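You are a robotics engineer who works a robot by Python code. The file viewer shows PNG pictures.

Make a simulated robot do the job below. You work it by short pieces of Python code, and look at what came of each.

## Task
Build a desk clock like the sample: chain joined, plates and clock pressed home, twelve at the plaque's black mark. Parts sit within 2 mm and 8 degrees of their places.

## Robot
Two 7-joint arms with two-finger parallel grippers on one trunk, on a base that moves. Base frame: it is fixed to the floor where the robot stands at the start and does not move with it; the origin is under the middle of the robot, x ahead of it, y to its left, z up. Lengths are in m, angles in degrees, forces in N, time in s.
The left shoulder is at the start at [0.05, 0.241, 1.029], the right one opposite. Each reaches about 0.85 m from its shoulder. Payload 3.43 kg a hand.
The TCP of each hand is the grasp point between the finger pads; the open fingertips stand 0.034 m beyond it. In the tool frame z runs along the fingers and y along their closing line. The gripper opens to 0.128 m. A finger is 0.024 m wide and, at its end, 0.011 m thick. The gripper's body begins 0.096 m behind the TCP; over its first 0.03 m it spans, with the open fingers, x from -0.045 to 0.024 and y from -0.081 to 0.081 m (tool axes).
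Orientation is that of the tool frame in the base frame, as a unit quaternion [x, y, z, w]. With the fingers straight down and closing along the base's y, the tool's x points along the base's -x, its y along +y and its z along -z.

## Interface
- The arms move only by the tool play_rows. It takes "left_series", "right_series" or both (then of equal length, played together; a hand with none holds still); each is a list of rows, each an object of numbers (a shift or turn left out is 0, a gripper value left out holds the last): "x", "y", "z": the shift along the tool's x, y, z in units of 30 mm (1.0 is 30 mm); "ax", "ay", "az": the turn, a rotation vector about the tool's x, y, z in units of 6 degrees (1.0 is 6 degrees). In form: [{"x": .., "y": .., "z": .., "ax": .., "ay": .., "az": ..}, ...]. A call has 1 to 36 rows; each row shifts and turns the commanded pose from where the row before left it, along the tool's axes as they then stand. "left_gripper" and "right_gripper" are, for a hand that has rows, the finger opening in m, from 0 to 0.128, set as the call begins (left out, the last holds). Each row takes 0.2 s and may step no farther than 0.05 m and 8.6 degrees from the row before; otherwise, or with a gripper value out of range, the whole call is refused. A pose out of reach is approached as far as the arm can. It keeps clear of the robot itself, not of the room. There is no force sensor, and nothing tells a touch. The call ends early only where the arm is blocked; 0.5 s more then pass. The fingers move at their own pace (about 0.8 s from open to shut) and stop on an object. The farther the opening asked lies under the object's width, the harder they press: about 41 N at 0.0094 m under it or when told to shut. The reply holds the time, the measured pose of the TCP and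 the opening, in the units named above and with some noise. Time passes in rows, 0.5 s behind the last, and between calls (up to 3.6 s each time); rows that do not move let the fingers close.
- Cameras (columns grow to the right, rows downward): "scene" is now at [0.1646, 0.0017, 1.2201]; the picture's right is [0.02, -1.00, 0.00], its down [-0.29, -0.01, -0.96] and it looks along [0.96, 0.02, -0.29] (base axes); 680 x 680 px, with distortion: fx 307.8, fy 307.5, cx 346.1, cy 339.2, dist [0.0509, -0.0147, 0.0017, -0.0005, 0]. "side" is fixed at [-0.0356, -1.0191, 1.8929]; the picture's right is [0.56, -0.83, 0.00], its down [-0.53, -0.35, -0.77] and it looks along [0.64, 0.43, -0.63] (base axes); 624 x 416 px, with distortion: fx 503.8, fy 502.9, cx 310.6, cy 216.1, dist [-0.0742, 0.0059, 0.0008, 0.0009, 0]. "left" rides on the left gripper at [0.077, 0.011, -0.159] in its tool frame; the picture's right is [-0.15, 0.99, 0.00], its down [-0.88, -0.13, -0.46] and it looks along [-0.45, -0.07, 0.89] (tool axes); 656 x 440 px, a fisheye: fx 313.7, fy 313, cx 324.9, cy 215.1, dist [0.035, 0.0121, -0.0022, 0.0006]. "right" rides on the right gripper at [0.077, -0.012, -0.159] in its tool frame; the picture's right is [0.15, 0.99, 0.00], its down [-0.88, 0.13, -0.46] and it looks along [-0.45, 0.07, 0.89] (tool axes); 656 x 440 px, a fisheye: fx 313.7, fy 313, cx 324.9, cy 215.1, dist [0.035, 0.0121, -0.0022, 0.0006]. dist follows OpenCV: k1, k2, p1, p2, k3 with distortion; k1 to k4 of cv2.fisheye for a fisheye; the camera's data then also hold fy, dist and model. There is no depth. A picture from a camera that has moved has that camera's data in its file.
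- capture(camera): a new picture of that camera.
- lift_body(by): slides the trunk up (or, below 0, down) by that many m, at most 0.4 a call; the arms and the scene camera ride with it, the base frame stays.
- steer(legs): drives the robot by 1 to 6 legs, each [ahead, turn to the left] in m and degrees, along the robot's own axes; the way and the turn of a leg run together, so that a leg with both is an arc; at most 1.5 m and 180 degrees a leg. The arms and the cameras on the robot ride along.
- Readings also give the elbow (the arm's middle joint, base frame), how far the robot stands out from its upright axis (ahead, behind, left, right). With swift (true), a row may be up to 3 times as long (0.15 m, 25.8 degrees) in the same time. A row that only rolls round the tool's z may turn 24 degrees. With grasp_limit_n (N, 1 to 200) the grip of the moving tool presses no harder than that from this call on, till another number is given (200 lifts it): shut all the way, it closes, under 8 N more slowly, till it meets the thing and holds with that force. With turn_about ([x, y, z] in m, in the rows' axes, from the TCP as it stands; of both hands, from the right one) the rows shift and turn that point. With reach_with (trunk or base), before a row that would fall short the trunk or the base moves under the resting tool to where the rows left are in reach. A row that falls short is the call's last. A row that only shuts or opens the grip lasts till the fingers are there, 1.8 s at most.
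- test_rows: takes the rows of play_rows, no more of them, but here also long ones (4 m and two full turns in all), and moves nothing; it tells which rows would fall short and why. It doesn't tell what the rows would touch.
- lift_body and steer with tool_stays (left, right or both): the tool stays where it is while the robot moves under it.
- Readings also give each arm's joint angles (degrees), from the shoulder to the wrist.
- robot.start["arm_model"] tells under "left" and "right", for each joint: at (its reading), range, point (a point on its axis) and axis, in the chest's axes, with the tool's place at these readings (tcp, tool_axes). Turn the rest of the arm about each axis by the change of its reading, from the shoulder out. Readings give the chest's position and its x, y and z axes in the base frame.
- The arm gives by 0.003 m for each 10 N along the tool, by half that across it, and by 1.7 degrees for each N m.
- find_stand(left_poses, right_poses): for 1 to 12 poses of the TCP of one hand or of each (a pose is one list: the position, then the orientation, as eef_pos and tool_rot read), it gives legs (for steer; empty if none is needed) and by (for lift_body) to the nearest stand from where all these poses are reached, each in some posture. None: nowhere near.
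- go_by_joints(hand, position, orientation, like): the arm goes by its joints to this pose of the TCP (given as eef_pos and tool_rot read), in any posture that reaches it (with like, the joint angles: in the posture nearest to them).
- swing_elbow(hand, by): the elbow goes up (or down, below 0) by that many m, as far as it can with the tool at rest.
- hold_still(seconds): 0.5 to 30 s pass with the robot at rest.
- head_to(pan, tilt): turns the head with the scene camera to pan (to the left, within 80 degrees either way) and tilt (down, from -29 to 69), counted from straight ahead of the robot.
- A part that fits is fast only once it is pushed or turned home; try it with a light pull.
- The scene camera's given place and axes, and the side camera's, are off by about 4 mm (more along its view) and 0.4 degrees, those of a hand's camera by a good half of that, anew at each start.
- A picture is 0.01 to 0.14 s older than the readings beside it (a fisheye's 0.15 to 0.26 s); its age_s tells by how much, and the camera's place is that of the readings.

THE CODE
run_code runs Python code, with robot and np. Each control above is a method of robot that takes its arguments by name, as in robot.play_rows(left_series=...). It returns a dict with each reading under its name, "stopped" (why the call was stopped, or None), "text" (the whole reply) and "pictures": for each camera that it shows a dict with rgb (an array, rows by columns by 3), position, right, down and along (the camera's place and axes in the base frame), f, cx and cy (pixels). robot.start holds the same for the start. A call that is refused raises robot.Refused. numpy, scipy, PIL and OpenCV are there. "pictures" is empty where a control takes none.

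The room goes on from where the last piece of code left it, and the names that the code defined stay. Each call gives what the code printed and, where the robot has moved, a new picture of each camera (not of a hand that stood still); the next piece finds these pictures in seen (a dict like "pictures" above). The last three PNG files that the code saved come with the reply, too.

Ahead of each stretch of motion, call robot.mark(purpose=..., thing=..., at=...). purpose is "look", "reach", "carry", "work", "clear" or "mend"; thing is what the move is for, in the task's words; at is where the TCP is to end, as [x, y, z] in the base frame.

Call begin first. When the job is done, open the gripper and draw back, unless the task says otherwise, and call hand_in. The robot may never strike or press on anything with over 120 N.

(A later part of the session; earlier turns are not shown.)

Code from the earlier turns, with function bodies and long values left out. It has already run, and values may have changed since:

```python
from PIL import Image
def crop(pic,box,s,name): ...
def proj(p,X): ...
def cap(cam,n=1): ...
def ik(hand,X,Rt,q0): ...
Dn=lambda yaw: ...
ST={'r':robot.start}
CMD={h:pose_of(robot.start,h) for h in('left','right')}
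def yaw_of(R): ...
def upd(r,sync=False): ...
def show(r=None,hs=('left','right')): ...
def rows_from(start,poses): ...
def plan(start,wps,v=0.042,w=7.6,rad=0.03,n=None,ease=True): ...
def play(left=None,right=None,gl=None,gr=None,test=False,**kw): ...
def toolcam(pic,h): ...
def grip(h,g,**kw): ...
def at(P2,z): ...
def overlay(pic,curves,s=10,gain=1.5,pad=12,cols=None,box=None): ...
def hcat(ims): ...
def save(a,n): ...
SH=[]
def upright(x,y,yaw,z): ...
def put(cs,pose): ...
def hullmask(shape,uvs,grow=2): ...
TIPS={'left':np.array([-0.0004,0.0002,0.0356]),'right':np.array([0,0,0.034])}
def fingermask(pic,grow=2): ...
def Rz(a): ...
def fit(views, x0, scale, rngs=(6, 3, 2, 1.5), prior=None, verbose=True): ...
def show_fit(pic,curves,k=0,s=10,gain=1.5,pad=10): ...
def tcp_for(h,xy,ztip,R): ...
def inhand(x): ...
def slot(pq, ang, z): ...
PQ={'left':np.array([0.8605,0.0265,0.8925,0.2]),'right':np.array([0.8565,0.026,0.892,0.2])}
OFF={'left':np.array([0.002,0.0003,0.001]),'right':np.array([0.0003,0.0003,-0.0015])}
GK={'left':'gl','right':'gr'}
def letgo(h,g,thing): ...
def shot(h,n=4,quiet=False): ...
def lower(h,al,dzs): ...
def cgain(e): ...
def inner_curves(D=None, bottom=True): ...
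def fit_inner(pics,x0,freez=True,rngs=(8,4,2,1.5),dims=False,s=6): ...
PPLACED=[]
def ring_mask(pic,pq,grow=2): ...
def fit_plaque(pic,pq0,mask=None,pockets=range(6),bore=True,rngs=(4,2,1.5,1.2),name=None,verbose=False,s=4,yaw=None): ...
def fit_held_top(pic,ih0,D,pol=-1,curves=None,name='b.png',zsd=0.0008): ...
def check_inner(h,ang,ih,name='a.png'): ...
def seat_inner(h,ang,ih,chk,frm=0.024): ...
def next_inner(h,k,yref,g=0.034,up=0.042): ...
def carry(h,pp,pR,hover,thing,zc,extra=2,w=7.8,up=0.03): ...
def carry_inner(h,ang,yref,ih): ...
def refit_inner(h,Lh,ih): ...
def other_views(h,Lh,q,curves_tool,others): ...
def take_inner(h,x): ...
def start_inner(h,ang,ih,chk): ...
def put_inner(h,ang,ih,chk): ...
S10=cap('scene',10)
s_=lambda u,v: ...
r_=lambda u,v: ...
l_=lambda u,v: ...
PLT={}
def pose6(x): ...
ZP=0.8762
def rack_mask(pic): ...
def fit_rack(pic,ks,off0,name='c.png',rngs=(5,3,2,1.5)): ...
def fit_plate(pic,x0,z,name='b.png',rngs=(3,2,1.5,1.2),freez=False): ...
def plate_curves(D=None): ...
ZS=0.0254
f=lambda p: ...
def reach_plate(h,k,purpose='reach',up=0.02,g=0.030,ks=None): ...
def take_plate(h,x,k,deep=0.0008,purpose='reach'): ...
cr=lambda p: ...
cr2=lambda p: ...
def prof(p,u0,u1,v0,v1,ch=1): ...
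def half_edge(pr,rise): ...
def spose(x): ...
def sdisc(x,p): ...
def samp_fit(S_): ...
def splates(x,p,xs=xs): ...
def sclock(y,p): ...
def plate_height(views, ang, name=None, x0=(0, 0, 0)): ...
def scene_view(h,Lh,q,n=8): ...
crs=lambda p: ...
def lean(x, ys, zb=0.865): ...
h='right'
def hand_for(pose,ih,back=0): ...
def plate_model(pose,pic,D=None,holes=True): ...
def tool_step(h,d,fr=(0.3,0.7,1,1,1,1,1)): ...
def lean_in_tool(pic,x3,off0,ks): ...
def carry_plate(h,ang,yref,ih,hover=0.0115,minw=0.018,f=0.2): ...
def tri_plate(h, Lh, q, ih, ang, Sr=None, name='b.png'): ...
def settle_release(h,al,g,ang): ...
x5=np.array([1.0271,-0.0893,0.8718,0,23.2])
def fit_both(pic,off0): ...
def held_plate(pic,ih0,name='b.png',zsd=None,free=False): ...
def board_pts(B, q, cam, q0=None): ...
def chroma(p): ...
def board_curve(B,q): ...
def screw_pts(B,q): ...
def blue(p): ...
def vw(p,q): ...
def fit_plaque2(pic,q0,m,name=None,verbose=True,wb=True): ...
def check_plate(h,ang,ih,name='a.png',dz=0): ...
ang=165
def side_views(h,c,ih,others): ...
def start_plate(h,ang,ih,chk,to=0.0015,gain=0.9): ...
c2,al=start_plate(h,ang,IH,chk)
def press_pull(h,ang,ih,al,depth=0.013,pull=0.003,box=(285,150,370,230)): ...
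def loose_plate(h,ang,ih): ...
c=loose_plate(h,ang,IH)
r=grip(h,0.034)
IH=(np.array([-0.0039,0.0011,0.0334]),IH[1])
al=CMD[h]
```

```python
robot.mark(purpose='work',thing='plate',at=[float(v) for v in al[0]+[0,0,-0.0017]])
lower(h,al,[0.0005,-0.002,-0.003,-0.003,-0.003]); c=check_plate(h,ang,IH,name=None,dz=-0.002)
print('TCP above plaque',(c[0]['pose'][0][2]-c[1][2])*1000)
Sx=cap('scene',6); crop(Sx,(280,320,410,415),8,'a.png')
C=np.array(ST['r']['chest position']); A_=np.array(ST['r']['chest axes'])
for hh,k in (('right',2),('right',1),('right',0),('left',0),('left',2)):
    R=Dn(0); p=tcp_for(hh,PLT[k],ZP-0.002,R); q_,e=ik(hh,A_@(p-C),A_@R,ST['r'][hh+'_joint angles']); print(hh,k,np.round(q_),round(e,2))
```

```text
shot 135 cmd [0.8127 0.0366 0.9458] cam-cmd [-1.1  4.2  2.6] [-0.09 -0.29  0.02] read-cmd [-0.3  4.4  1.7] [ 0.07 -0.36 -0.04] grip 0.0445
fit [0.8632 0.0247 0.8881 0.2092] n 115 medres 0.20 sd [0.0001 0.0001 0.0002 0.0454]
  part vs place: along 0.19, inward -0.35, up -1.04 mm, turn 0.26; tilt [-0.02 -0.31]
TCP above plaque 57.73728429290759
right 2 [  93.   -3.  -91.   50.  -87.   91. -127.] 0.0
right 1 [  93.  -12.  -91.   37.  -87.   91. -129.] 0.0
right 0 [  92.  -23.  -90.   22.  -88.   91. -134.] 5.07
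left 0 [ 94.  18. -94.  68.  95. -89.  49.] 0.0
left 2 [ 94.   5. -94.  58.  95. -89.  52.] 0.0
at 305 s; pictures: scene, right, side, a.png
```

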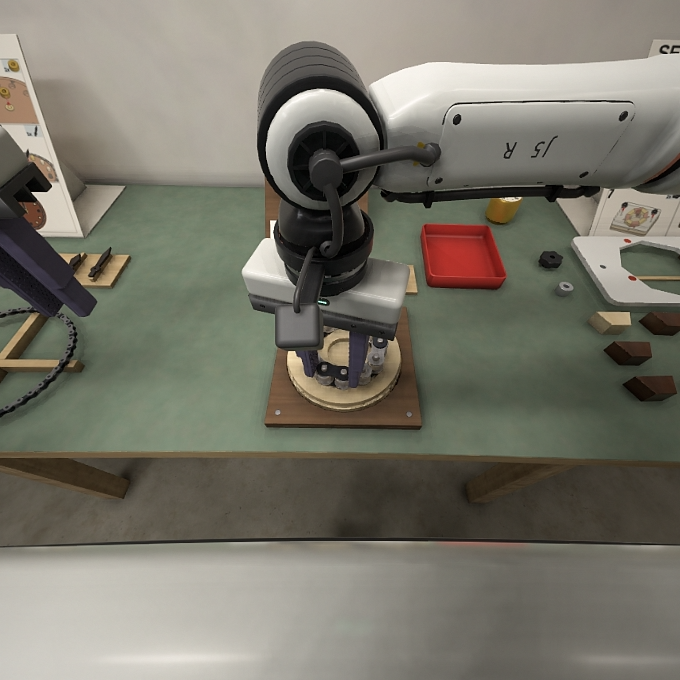

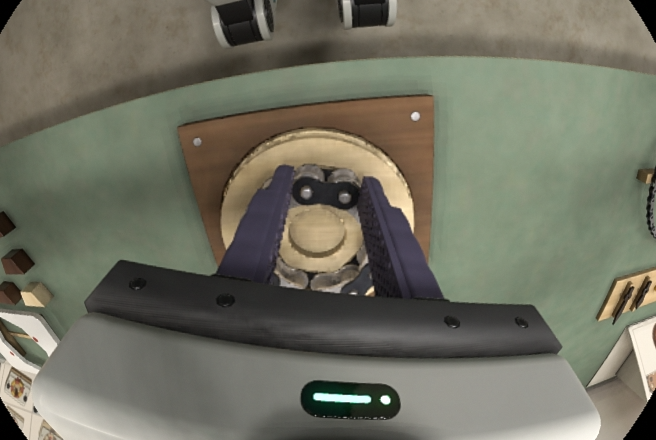

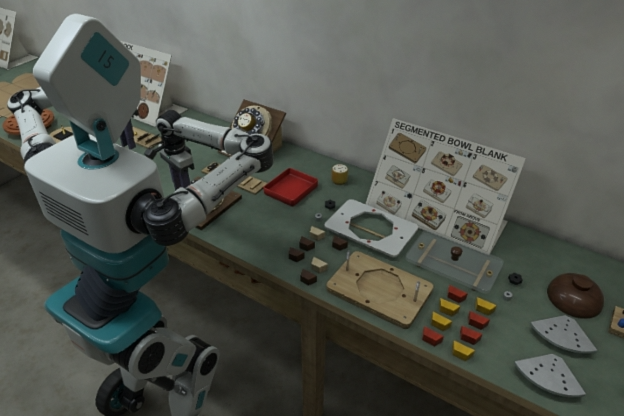

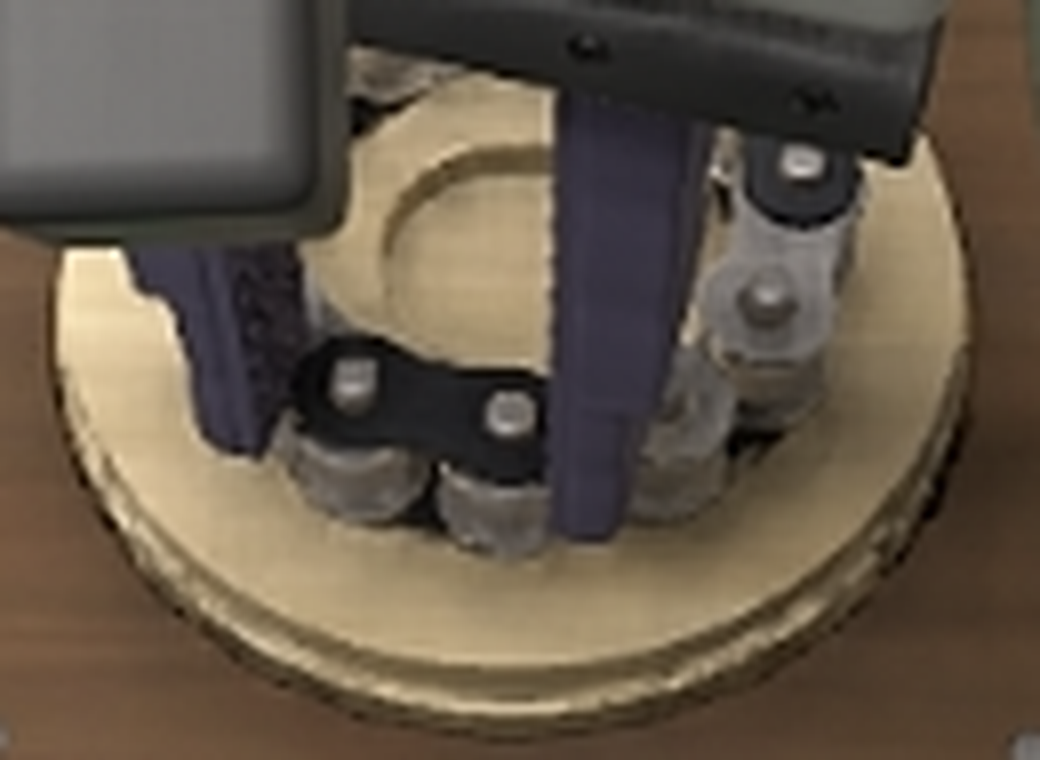

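```python
letgo(h,0.050,'plate'); PPLACED.append(165)
def reach_plate(h,k,purpose='reach',up=0.024,g=0.029,ks=None,other=None):
    c=PLT[k][:2]+OFF[h][:2]; p0,R0=CMD[h]; R=Dn(PLT[k][2]); pre=tcp_for(h,c,ZP+OFF[h][2]+0.006,R)
    robot.mark(purpose=purpose,thing='plate',at=[float(v) for v in pre-[0,0,0.008]])
    zmid=max(p0[2]+up,pre[2]+0.03)
    p_=plan(CMD[h],[(p0+[0,0,up],R0),(np.r_[pre[:2],zmid-0.012],R),(pre,R)],rad=0.018,w=7.8,v=0.038); p_+=[p_[-1]]*5
    r=robot.test_rows(**{h+'_series':rows_from(CMD[h],p_)})
    if 'every row is in reach' not in r['text']: print(r['text']); raise Exception('reach')
    play(**{h:p_[:2]}); play(**{h:p_[2:],GK[h]:g})
    return see_plate(h,k,ks)
def see_plate(h,k,ks):
    Lp=shot(h); off=fit_rack(Lp,ks,OFF[h],name='c.png',rngs=(5,3,2,1.5,1.2)); OFF[h]=off
    x=fit_plate(Lp,[PLT[k][0]+off[0],PLT[k][1]+off[1],PLT[k][2]],ZP+off[2],rngs=(3,2,1.5,1.2))
    pt=Lp['pose'][1].T@(np.r_[x[:2],ZP+off[2]]-Lp['pose'][0]); print('plate in tool',pt*1000,'yaw err',x[2]-yaw_of(Lp['pose'][1])); return Lp,x,pt
OFF[h]=np.array([0.003,-0.002,-0.001]); RACK=[0,1,2]
Lp,x,pt=reach_plate(h,2,ks=RACK); show(hs=[h])
```

```text
shot 136 cmd [1.0388 0.0445 0.9161] cam-cmd [0.5 5.6 0.9] [0.07 0.01 0.04] read-cmd [-1.   5.7  0.6] [0.11 0.   0.11] grip 0.0294
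fit [ 0.0008 -0.0043  0.0001] n 225 medres 0.19 sd [0.0001 0.0001 0.0001]
fit [1.0369 0.0433 0.0315] n 90 medres 0.13 sd [0.     0.     0.1358]
plate in tool [ 1.8982 -1.2585 39.7932] yaw err -0.009132556039144674
t 309.4 stopped None base [0.4784, 0.0135, 1.0] chest [0.4789, 0.0157, 1.1262] out [0.608, 0.28, 0.583, 0.295]
right [1.0378 0.0502 0.9167] yaw 0.11 err mm [-1.   5.7  0.6] deg [0.11 0.   0.11] grip 0.0294 [92.9, -4.0, -90.0, 47.4, -87.6, 91.7, -127.6]
at 309 s; pictures: scene, right, side, c.png, b.png
```

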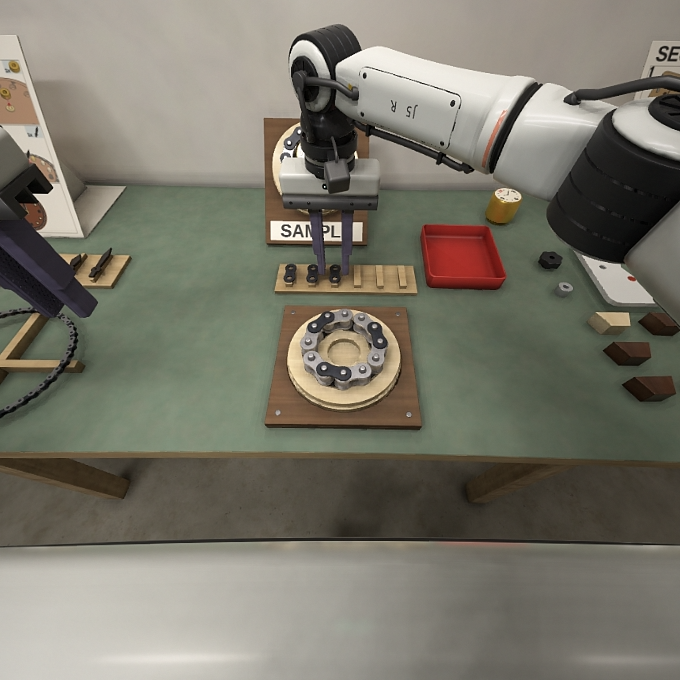

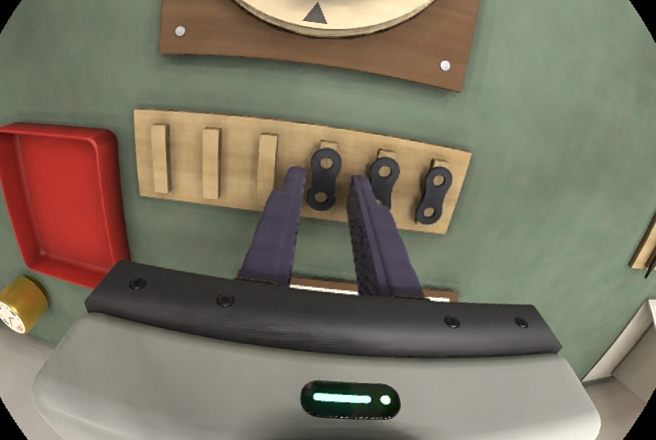

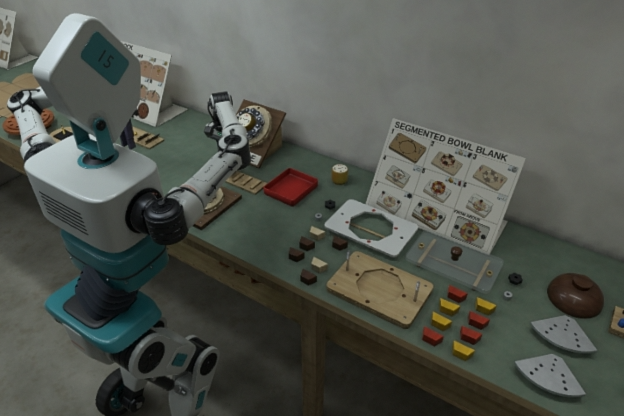

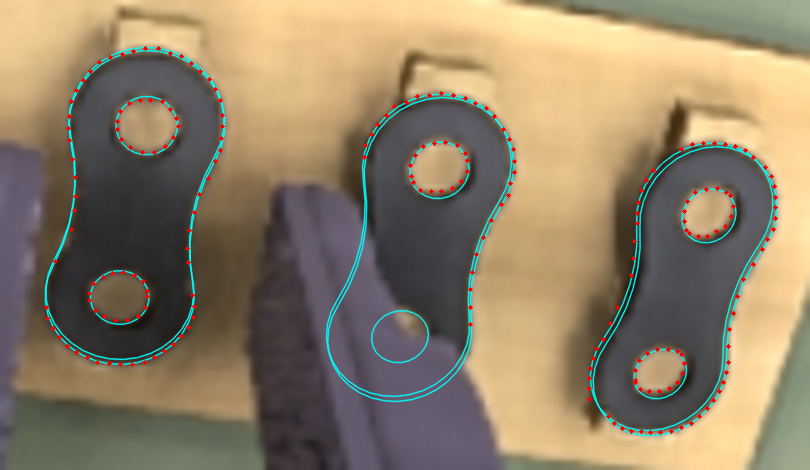

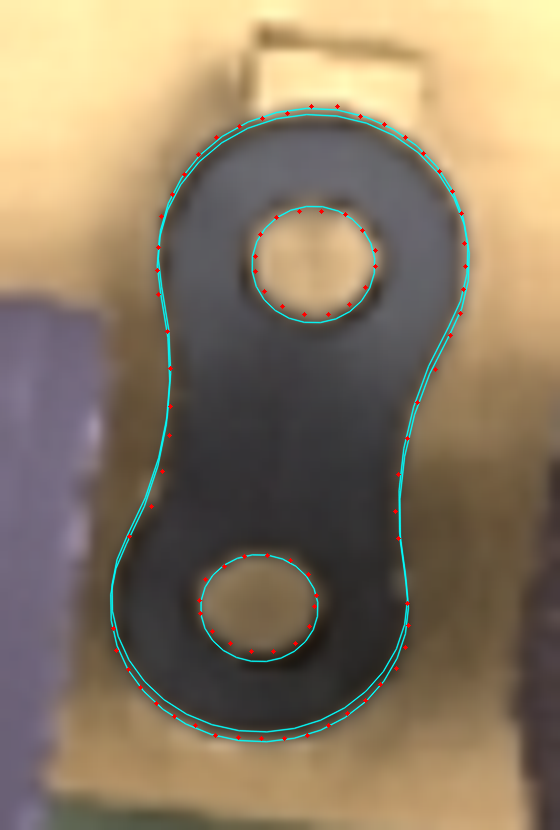

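```python
def rackboard(B,cam,off):
    Ps=[];Ns=[]; x0,x1,y0,y1,z=B[:5]; sk=B[5]
    for a,b_,n,vis in (([x0,y0],[x0,y1],[-1,0],cam[0]>x0),([x1,y0],[x1,y1],[1,0],cam[0]<x1),([x0,y0],[x1,y0],[0,-1],cam[1]>y0),([x0,y1],[x1,y1],[0,1],cam[1]<y1)):
        if not vis: continue
        m=30 if n[0] else 16; t=np.linspace(.06,.94,m)[:,None]; P_=np.array(a)+t*(np.array(b_)-a); P_=(P_-[1.036,0.03])@Rz(sk)[:2,:2].T+[1.036,0.03]
        Ps.append(at(P_,z)+off); Ns.append(at(np.tile(n,(m,1)).astype(float),0))
    P_=np.vstack(Ps); return P_,np.vstack(Ns),-np.ones(len(P_))
def rack_occl(pic,off):
    uv=[proj(pic,np.vstack(put(plate_curves(),upright(PLT[k][0]+off[0],PLT[k][1]+off[1],0,ZP+off[2])))) for k in range(5)]+[proj(pic,np.vstack(put(plate_curves(),(pose6(x5)[0]+off,pose6(x5)[1]))))]
    m=hullmask(pic['rgb'].shape[:2],uv,3); return m|fingermask(pic,4) if 'h' in pic else m
PL4=PLT[4].copy(); PLT[4]=PL4-[-0.002,0.0022,-0.8]
vs=[]
for si in (90,93):
    o=fit_rack(SH[si],[0,1,2,3,4],[0.0028,-0.003,-0.0017],name=None,rngs=(2,1.5,1.2)); p=dict(SH[si],ch=0); m=rack_occl(p,o)
    vs.append((p,(lambda B,p_,o=o:rackboard(B,p_['position'],o)),(lambda x,p_,m=m:m)))
p=dict(S10,ch=0); m=rack_occl(p,np.zeros(3)); vs.append((p,lambda B,p_:rackboard(B,p_['position'],np.zeros(3)),lambda x,p_,m=m:m))
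RB_=fit(vs,[1.001,1.071,-0.097,0.153,0.865,0],[.001]*5+[1],(3,2,1.5,1.2),prior=[.0002,1,1,1,.0005,1])
def fit_rack(pic,ks,off0,name='c.png',rngs=(5,3,2,1.5)):
    fm=rack_mask(pic); mo=rack_occl(pic,np.array(off0))
    def mdl(x,p):
        o=[plate_model(upright(PLT[k][0]+x[0],PLT[k][1]+x[1],PLT[k][2],ZP+x[2]),p) for k in ks]
        return tuple(np.concatenate([a[i] for a in o]) for i in range(3))
    x=fit([(pic,mdl,lambda x,p:fm),(dict(pic,ch=0),lambda x,p:rackboard(RB_,p['position'],x),lambda x,p:mo)],off0,[.001]*3,rngs)
    if name: save(show_fit(pic,[rackboard(RB_,pic['position'],x)[0]],1,s=3,gain=1.1,pad=8),name)
    return x
fit_rack(SH[93],[4,3,2],[0.0028,-0.003,-0.0017],name=None)
Lp,x,pt=see_plate(h,2,RACK)
```

```text
fit [ 0.0028 -0.003  -0.0017] n 393 medres 0.17 sd [0.     0.     0.0001]
fit [ 0.0029 -0.003  -0.0016] n 394 medres 0.21 sd [0.0001 0.0001 0.0001]
fit [ 1.001   1.0709 -0.098   0.1533  0.8644  0.2061] n 102 medres 0.09 sd [0.0001 0.0001 0.0001 0.0001 0.0001 0.0242]
fit [ 0.0031 -0.003  -0.0016] n 253 medres 0.16 sd [0.     0.     0.0001]
shot 137 cmd [1.0388 0.0445 0.9161] cam-cmd [0.5 5.6 0.9] [0.07 0.01 0.04] read-cmd [-1.   5.7  0.6] [0.11 0.   0.11] grip 0.0294
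fit [ 0.0008 -0.0043  0.0002] n 264 medres 0.18 sd [0.0001 0.     0.0001]
fit [1.0369 0.0433 0.006 ] n 90 medres 0.14 sd [0.     0.     0.1478]
plate in tool [ 1.9431 -1.2704 39.6743] yaw err -0.03463330488734779
at 309 s; pictures: c.png, b.png
```

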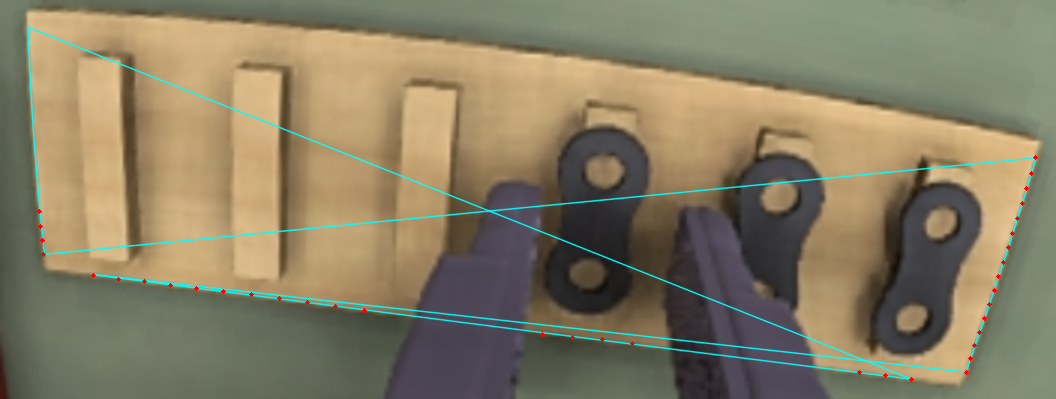

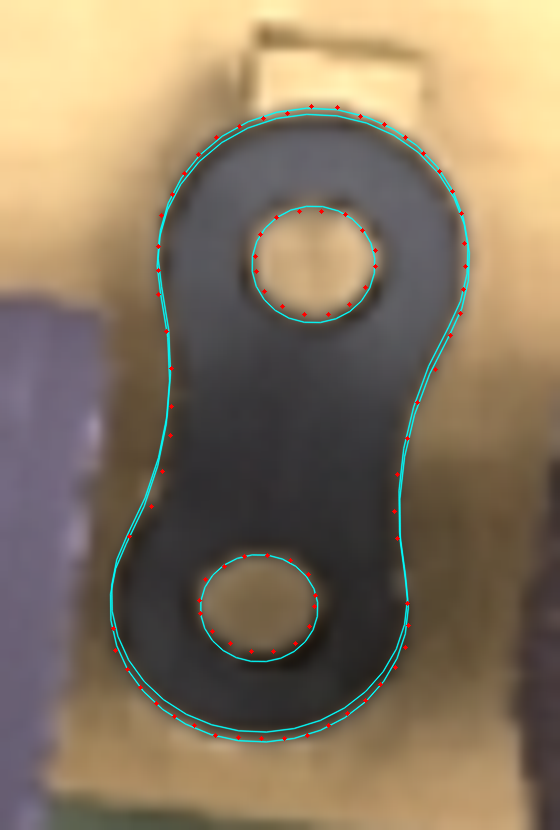

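```python
ZI={'right':0.0333,'left':0.0340}
def take_plate(h,k,seen_,ks):
    Lp,x,pt=seen_; want=np.array([TIPS[h][0],TIPS[h][1]+0.0001,ZI[h]]); d=pt-want; p,R=CMD[h]; R2=Rz(x[2]-yaw_of(Lp['pose'][1]))@R
    robot.mark(purpose='reach',thing='plate',at=[float(v) for v in p+R@d])
    play(**{h:[(p+R@(d*f),R2) for f in ([.9,.9,.15],[1,1,.6],1,1,1,1,1)]})
    La,x,pt=see_plate(h,k,ks); e=pt[2]-ZI[h]
    if abs(e)>0.0004: print('depth off by',e); tool_step(h,[0,0,e],fr=(1,1))
    grip(h,0.008); upd(robot.hold_still(seconds=0.5)); Lb=shot(h)
    o2=fit_rack(Lb,ks,OFF[h],name=None,rngs=(3,2,1.5,1.2)); pt=Lb['pose'][1].T@(np.r_[x[:2],ZP+o2[2]]-Lb['pose'][0])
    ih=held_plate(Lb,inhand(list(pt)+[0])); print('grip',Lb['grip'],'plate in tool',ih[0]*1000); return ih
def lift_plate(h,ang):
    robot.mark(purpose='carry',thing='plate onto two pins',at=[float(v) for v in slot(PQ[h],ang,0.948)[0]])
    r=lower(h,CMD[h],[0.0015,0.005,0.011,0.018]); print('grip',r[h+'_grip_width']); return r[h+'_grip_width']>0.018
IH=take_plate(h,2,(Lp,x,pt),RACK)
ang=-135; PQ[h]=np.array([0.8628,0.0246,0.8895,0.25]); chk=None
if 0.0326<IH[0][2]<0.0340 and lift_plate(h,ang):
    chk=carry_plate(h,ang,-45,IH,hover=0.0105,f=0.15); RACK=[0,1]; show(hs=[h])
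```

```text
shot 138 cmd [1.0368 0.0421 0.9097] cam-cmd [-1.7  5.2  1.4] [-0.02  0.06  0.03] read-cmd [-0.7  5.8  1.8] [ 0.11 -0.    0.15] grip 0.0294
fit [ 0.0019 -0.0029 -0.0007] n 271 medres 0.20 sd [0.0001 0.0001 0.0001]
fit [1.0379 0.0447 0.2729] n 93 medres 0.16 sd [0.    0.    0.153]
plate in tool [-1.0986  2.594  34.2312] yaw err 0.2755771219622581
depth off by 0.0009311974647379859
shot 139 cmd [1.0368 0.0421 0.9088] cam-cmd [-1.9  4.5  0.6] [ 0.05 -0.05 -0.01] read-cmd [-2.4  5.2  0.1] [0.   0.   0.15] grip 0.0199
fit [ 0.0026 -0.0029 -0.0001] n 210 medres 0.15 sd [0.0001 0.0001 0.0001]
fit [-0.0021  0.0011] n 60 medres 0.19 sd [0.0001 0.0001]
grip 0.0199 plate in tool [-2.0895  1.1532 32.6996]
grip 0.0199
shot 140 cmd [ 0.8271 -0.0084  0.9581] cam-cmd [-0.8  4.2  1.4] [0.04 0.08 0.07] read-cmd [-1.1  4.7  2.3] [-0.   -0.    0.08] grip 0.0199
fit [0.863  0.0239 0.8888 0.2193] n 144 medres 0.19 sd [0.0001 0.0001 0.0001 0.0437]
  part vs place: along -0.66, inward 0.29, up 11.16 mm, turn 0.10; tilt [0.09 0.03]
t 316.8 stopped None base [0.4784, 0.0135, 1.0] chest [0.4791, 0.0164, 1.1279] out [0.429, 0.28, 0.583, 0.38]
right [ 0.826  -0.0037  0.9604] yaw -44.67 err mm [-1.1  4.7  2.3] deg [-0.   -0.    0.08] grip 0.0199 [99.5, 19.8, -86.6, 112.6, -79.2, 92.6, -41.0]
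at 317 s; pictures: scene, right, side, b.png, a.png, c.png
```

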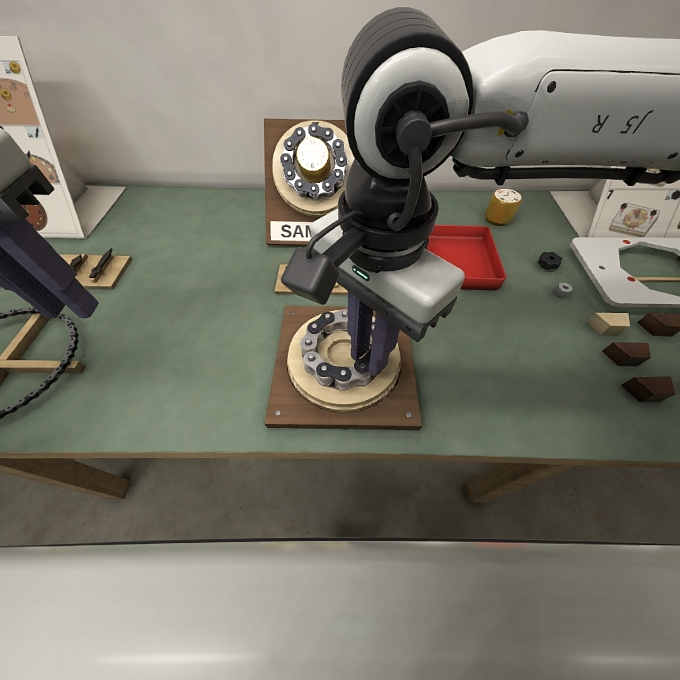

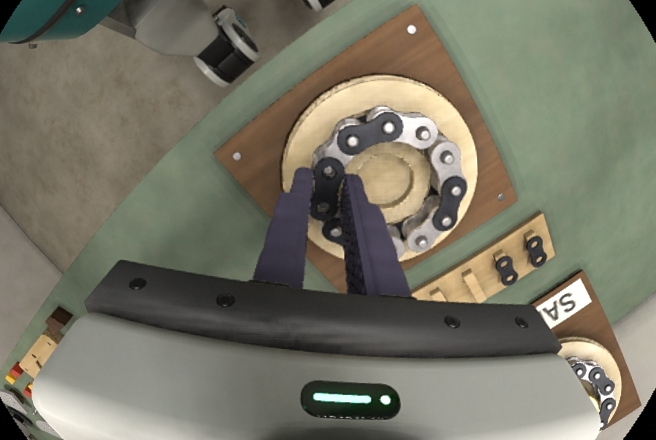

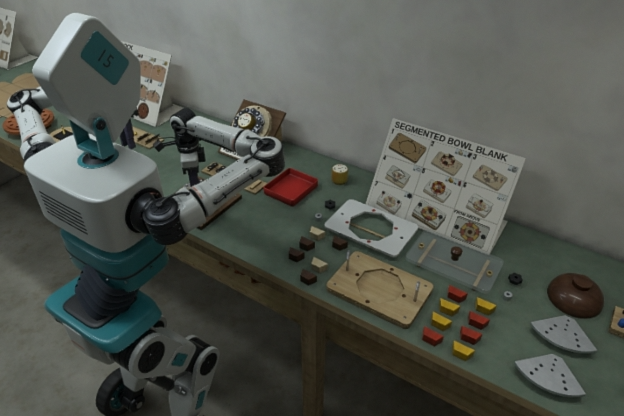

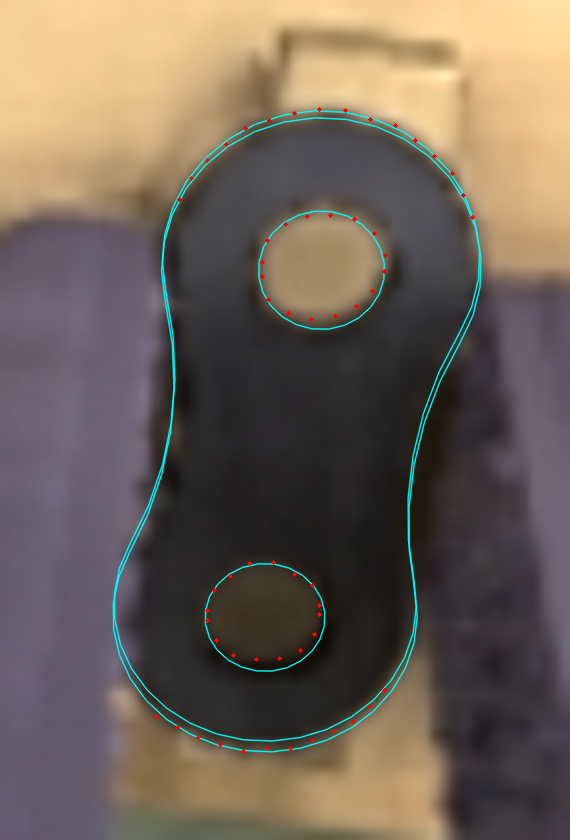

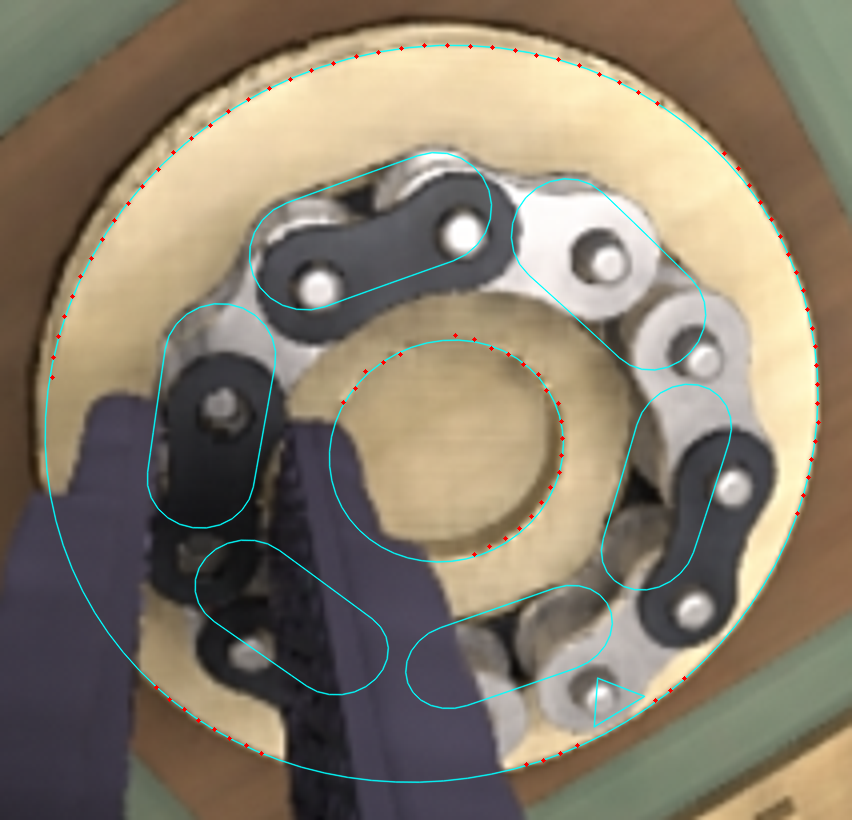

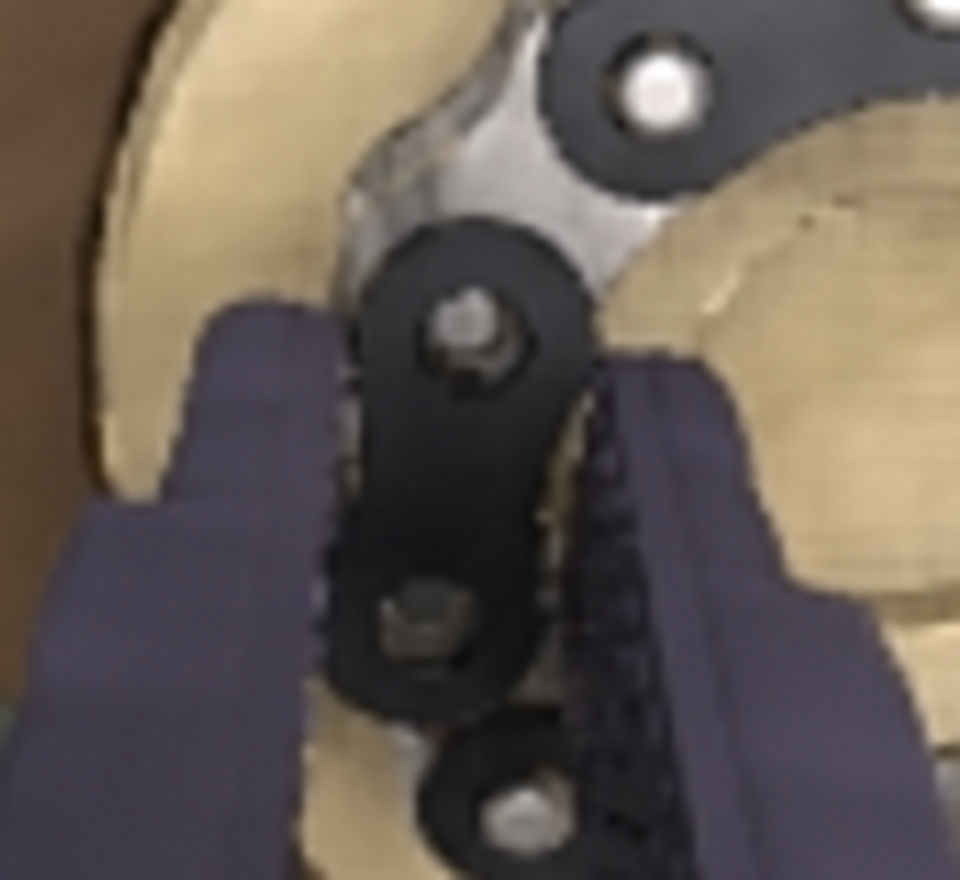

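```python
def put_plate(h,ang,ih,chk,box=(295,140,365,235)):
    c2,al=start_plate(h,ang,ih,chk); up=c2[3][0][2]
    if up>3.4: print('NOT ENTERING'); return c2,al,None
    al=(np.r_[al[0][:2],CMD[h][0][2]-up/1000],al[1]); PQ[h]=c2[1]
    return c2,al,press_pull(h,ang,ih,al,pull=0.0024,box=box)
c2,al,res=put_plate(h,ang,IH,chk); show(hs=[h])
```

```text
shot 141 cmd [ 0.8274 -0.009   0.9484] cam-cmd [-1.3  4.5  2.1] [-0.03 -0.04  0.17] read-cmd [-2.3  3.1  1.7] [-0.04 -0.11  0.18] grip 0.0199
fit [0.8633 0.0243 0.8889 0.2656] n 141 medres 0.16 sd [0.     0.     0.0001 0.0304]
  part vs place: along 0.01, inward -0.40, up 1.47 mm, turn 0.06; tilt [-0.05 -0.  ]
shot 142 cmd [ 0.8274 -0.009   0.934 ] cam-cmd [-1.3  4.2 16. ] [-0.14 -0.22  0.15] read-cmd [-2.4  3.3 14.9] [ 0.12 -0.3   0.18] grip 0.0199
fit [0.8634 0.0239 0.8764 0.2357] n 136 medres 0.18 sd [0.0001 0.0001 0.0001 0.0394]
  part vs place: along -0.14, inward -0.16, up -0.52 mm, turn 0.07; tilt [-0.26 -0.06]
shot 143 cmd [ 0.8274 -0.009   0.9494] cam-cmd [-0.6  3.2  0.9] [-0.11 -0.01  0.19] read-cmd [-2.2  4.4  2.2] [ 0.06 -0.15  0.29] grip 0.0199
fit [0.8633 0.0247 0.8891 0.2684] n 140 medres 0.15 sd [0.     0.     0.0001 0.0262]
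  part vs place: along 0.31, inward -0.71, up 2.18 mm, turn 0.08; tilt [-0.09  0.07]
rose by 2.70 mm
t 321.5 stopped None base [0.4784, 0.0135, 1.0] chest [0.4789, 0.0161, 1.1272] out [0.429, 0.28, 0.583, 0.381]
right [ 0.8252 -0.0046  0.9516] yaw -44.56 err mm [-2.2  4.4  2.2] deg [ 0.06 -0.15  0.29] grip 0.0199 [98.5, 20.1, -87.3, 113.2, -80.5, 92.0, -40.9]
at 322 s; pictures: scene, right, side, a.png, c.png, b.png
```

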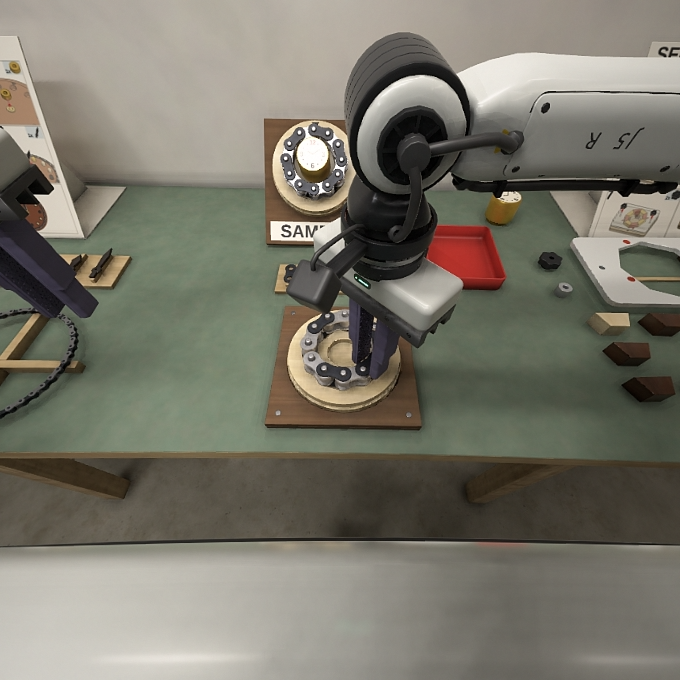

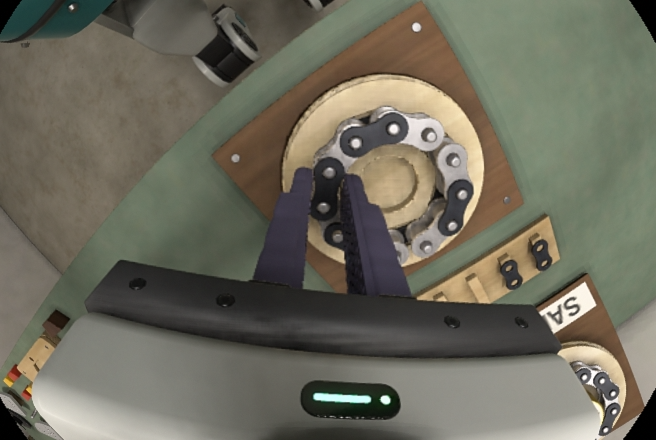

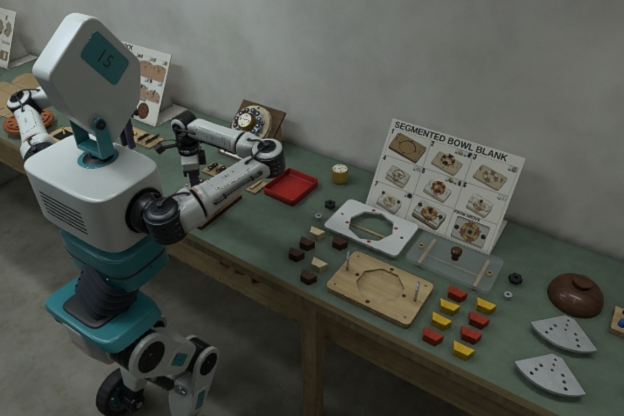

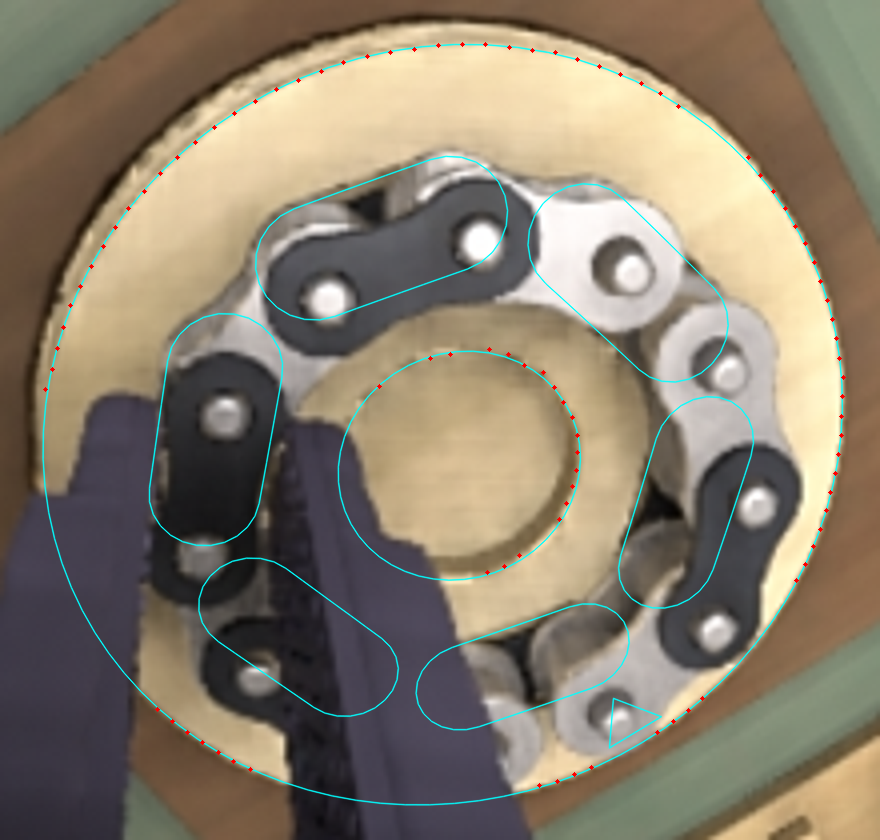

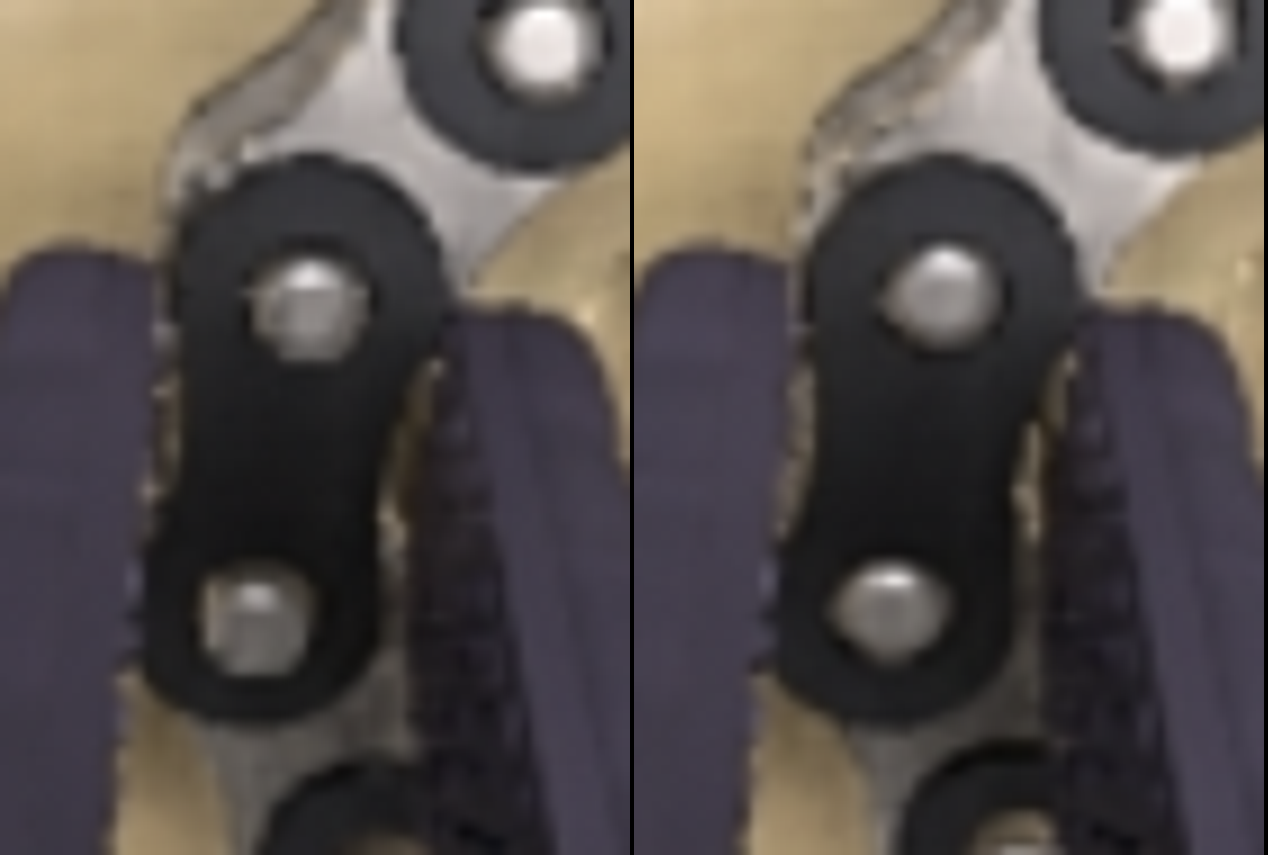

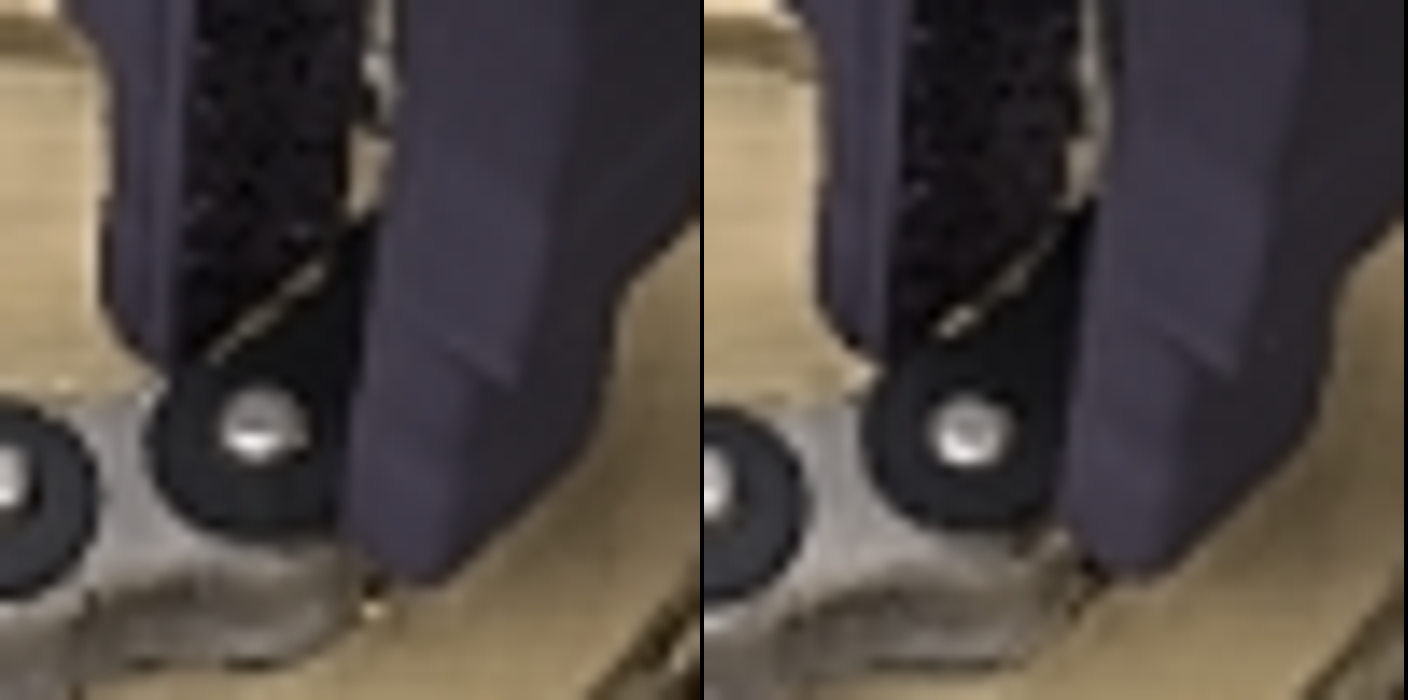

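```python
ims=[]
for si,z in ((105,0.032),(109,0.033),(142,0.0327)):
    ih_=held_plate(SH[si],inhand([0 if si<140 else -0.002,0.0011,z,0]),name=None); T=toolcam(SH[si],'right')
    uv=proj(T,ih_[0]); u,v=np.round(uv).astype(int)
    ims.append(overlay(T,put(plate_curves(),ih_),s=9,gain=1.5,box=(u-30,v-40,u+30,v+42)))
save(hcat(ims),'a.png')
```

```text
fit [0.     0.0011] n 43 medres 0.17 sd [0.0001 0.0001]
fit [-0.     0.001] n 52 medres 0.16 sd [0.0001 0.0001]
fit [-0.002   0.0011] n 46 medres 0.22 sd [0.0001 0.0001]
at 322 s; pictures: a.png
```

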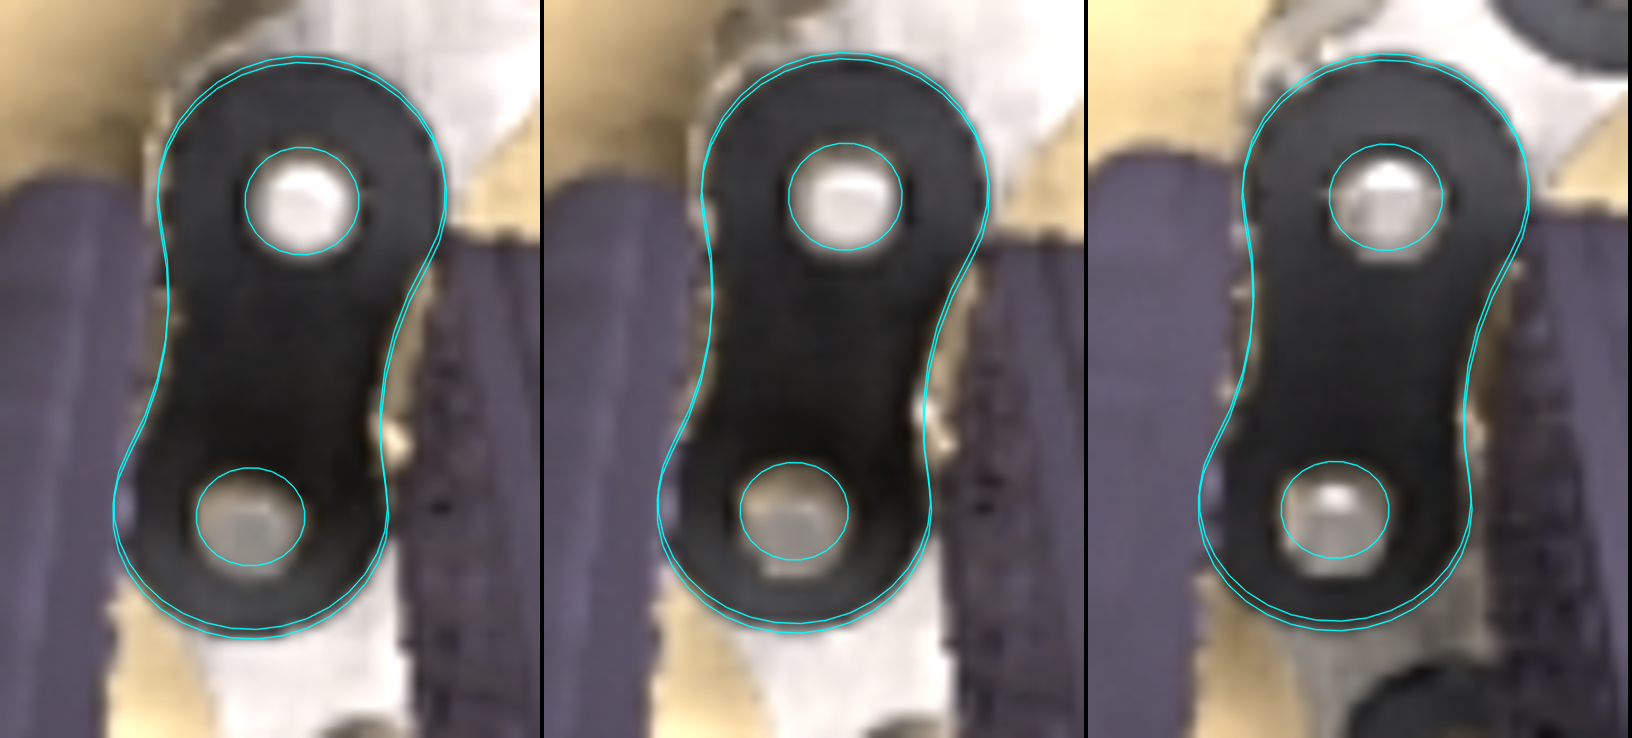

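```python
def redo_plate(h,ang,ih,al,dz,gopen=0.026,gshut=0.008,box=(295,140,365,235)):
    robot.mark(purpose='mend',thing='press the plate home',at=[float(v) for v in al[0]])
    lower(h,al,[0.007,0.0085,0.006,0.003,dz,dz])
    grip(h,gopen); r=grip(h,gshut); print('grip',r[h+'_grip_width'])
    c=check_plate(h,ang,ih,name=None); tcp=c[0]['pose'][0][2]-c[1][2]; print('TCP above plaque',tcp*1000)
    ih=(np.r_[ih[0][:2],tcp-0.0253],ih[1]); al=CMD[h]
    if r[h+'_grip_width']<0.0185: return ih,al,None
    return ih,al,press_pull(h,ang,ih,al,pull=0.002,box=box)
IH,al,res=redo_plate(h,ang,IH,al,0.0008); show(hs=[h])
```

```text
grip 0.0199
shot 144 cmd [ 0.8274 -0.009   0.9478] cam-cmd [-1.8  3.7  1.5] [-0.14 -0.07  0.14] read-cmd [-2.5  3.3  2.7] [-0.09 -0.21  0.29] grip 0.0199
fit [0.8636 0.0239 0.8884 0.2298] n 136 medres 0.20 sd [0.0001 0.0001 0.0001 0.0435]
  part vs place: along -0.35, inward -0.34, up 1.25 mm, turn 0.06; tilt [-0.15  0.05]
TCP above plaque 59.34343358880989
shot 145 cmd [ 0.8274 -0.009   0.9348] cam-cmd [-1.7  3.9 14.5] [-0.04 -0.36  0.2 ] read-cmd [-1.8  4.3 14.1] [-0.03 -0.36  0.29] grip 0.0199
fit [0.8635 0.024  0.8771 0.3101] n 143 medres 0.20 sd [0.0001 0.0001 0.0001 0.0429]
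  part vs place: along -0.16, inward -0.19, up -1.74 mm, turn 0.04; tilt [-0.29 -0.23]
shot 146 cmd [ 0.8274 -0.009   0.9498] cam-cmd [-1.1  3.  -0.3] [-0.22 -0.03  0.14] read-cmd [-1.3  4.1  0.5] [-0.04 -0.11  0.29] grip 0.0199
fit [0.8632 0.024  0.8902 0.245 ] n 146 medres 0.17 sd [0.     0.     0.0001 0.031 ]
  part vs place: along -0.01, inward -0.15, up 0.10 mm, turn 0.05; tilt [-0.18  0.14]
rose by 1.85 mm
t 327.4 stopped None base [0.4784, 0.0135, 1.0] chest [0.479, 0.0161, 1.1278] out [0.429, 0.28, 0.583, 0.38]
right [ 0.8261 -0.0049  0.9503] yaw -44.56 err mm [-1.3  4.1  0.5] deg [-0.04 -0.11  0.29] grip 0.0199 [98.3, 19.9, -87.2, 113.1, -80.7, 92.2, -40.7]
at 327 s; pictures: scene, side, c.png, b.png
```

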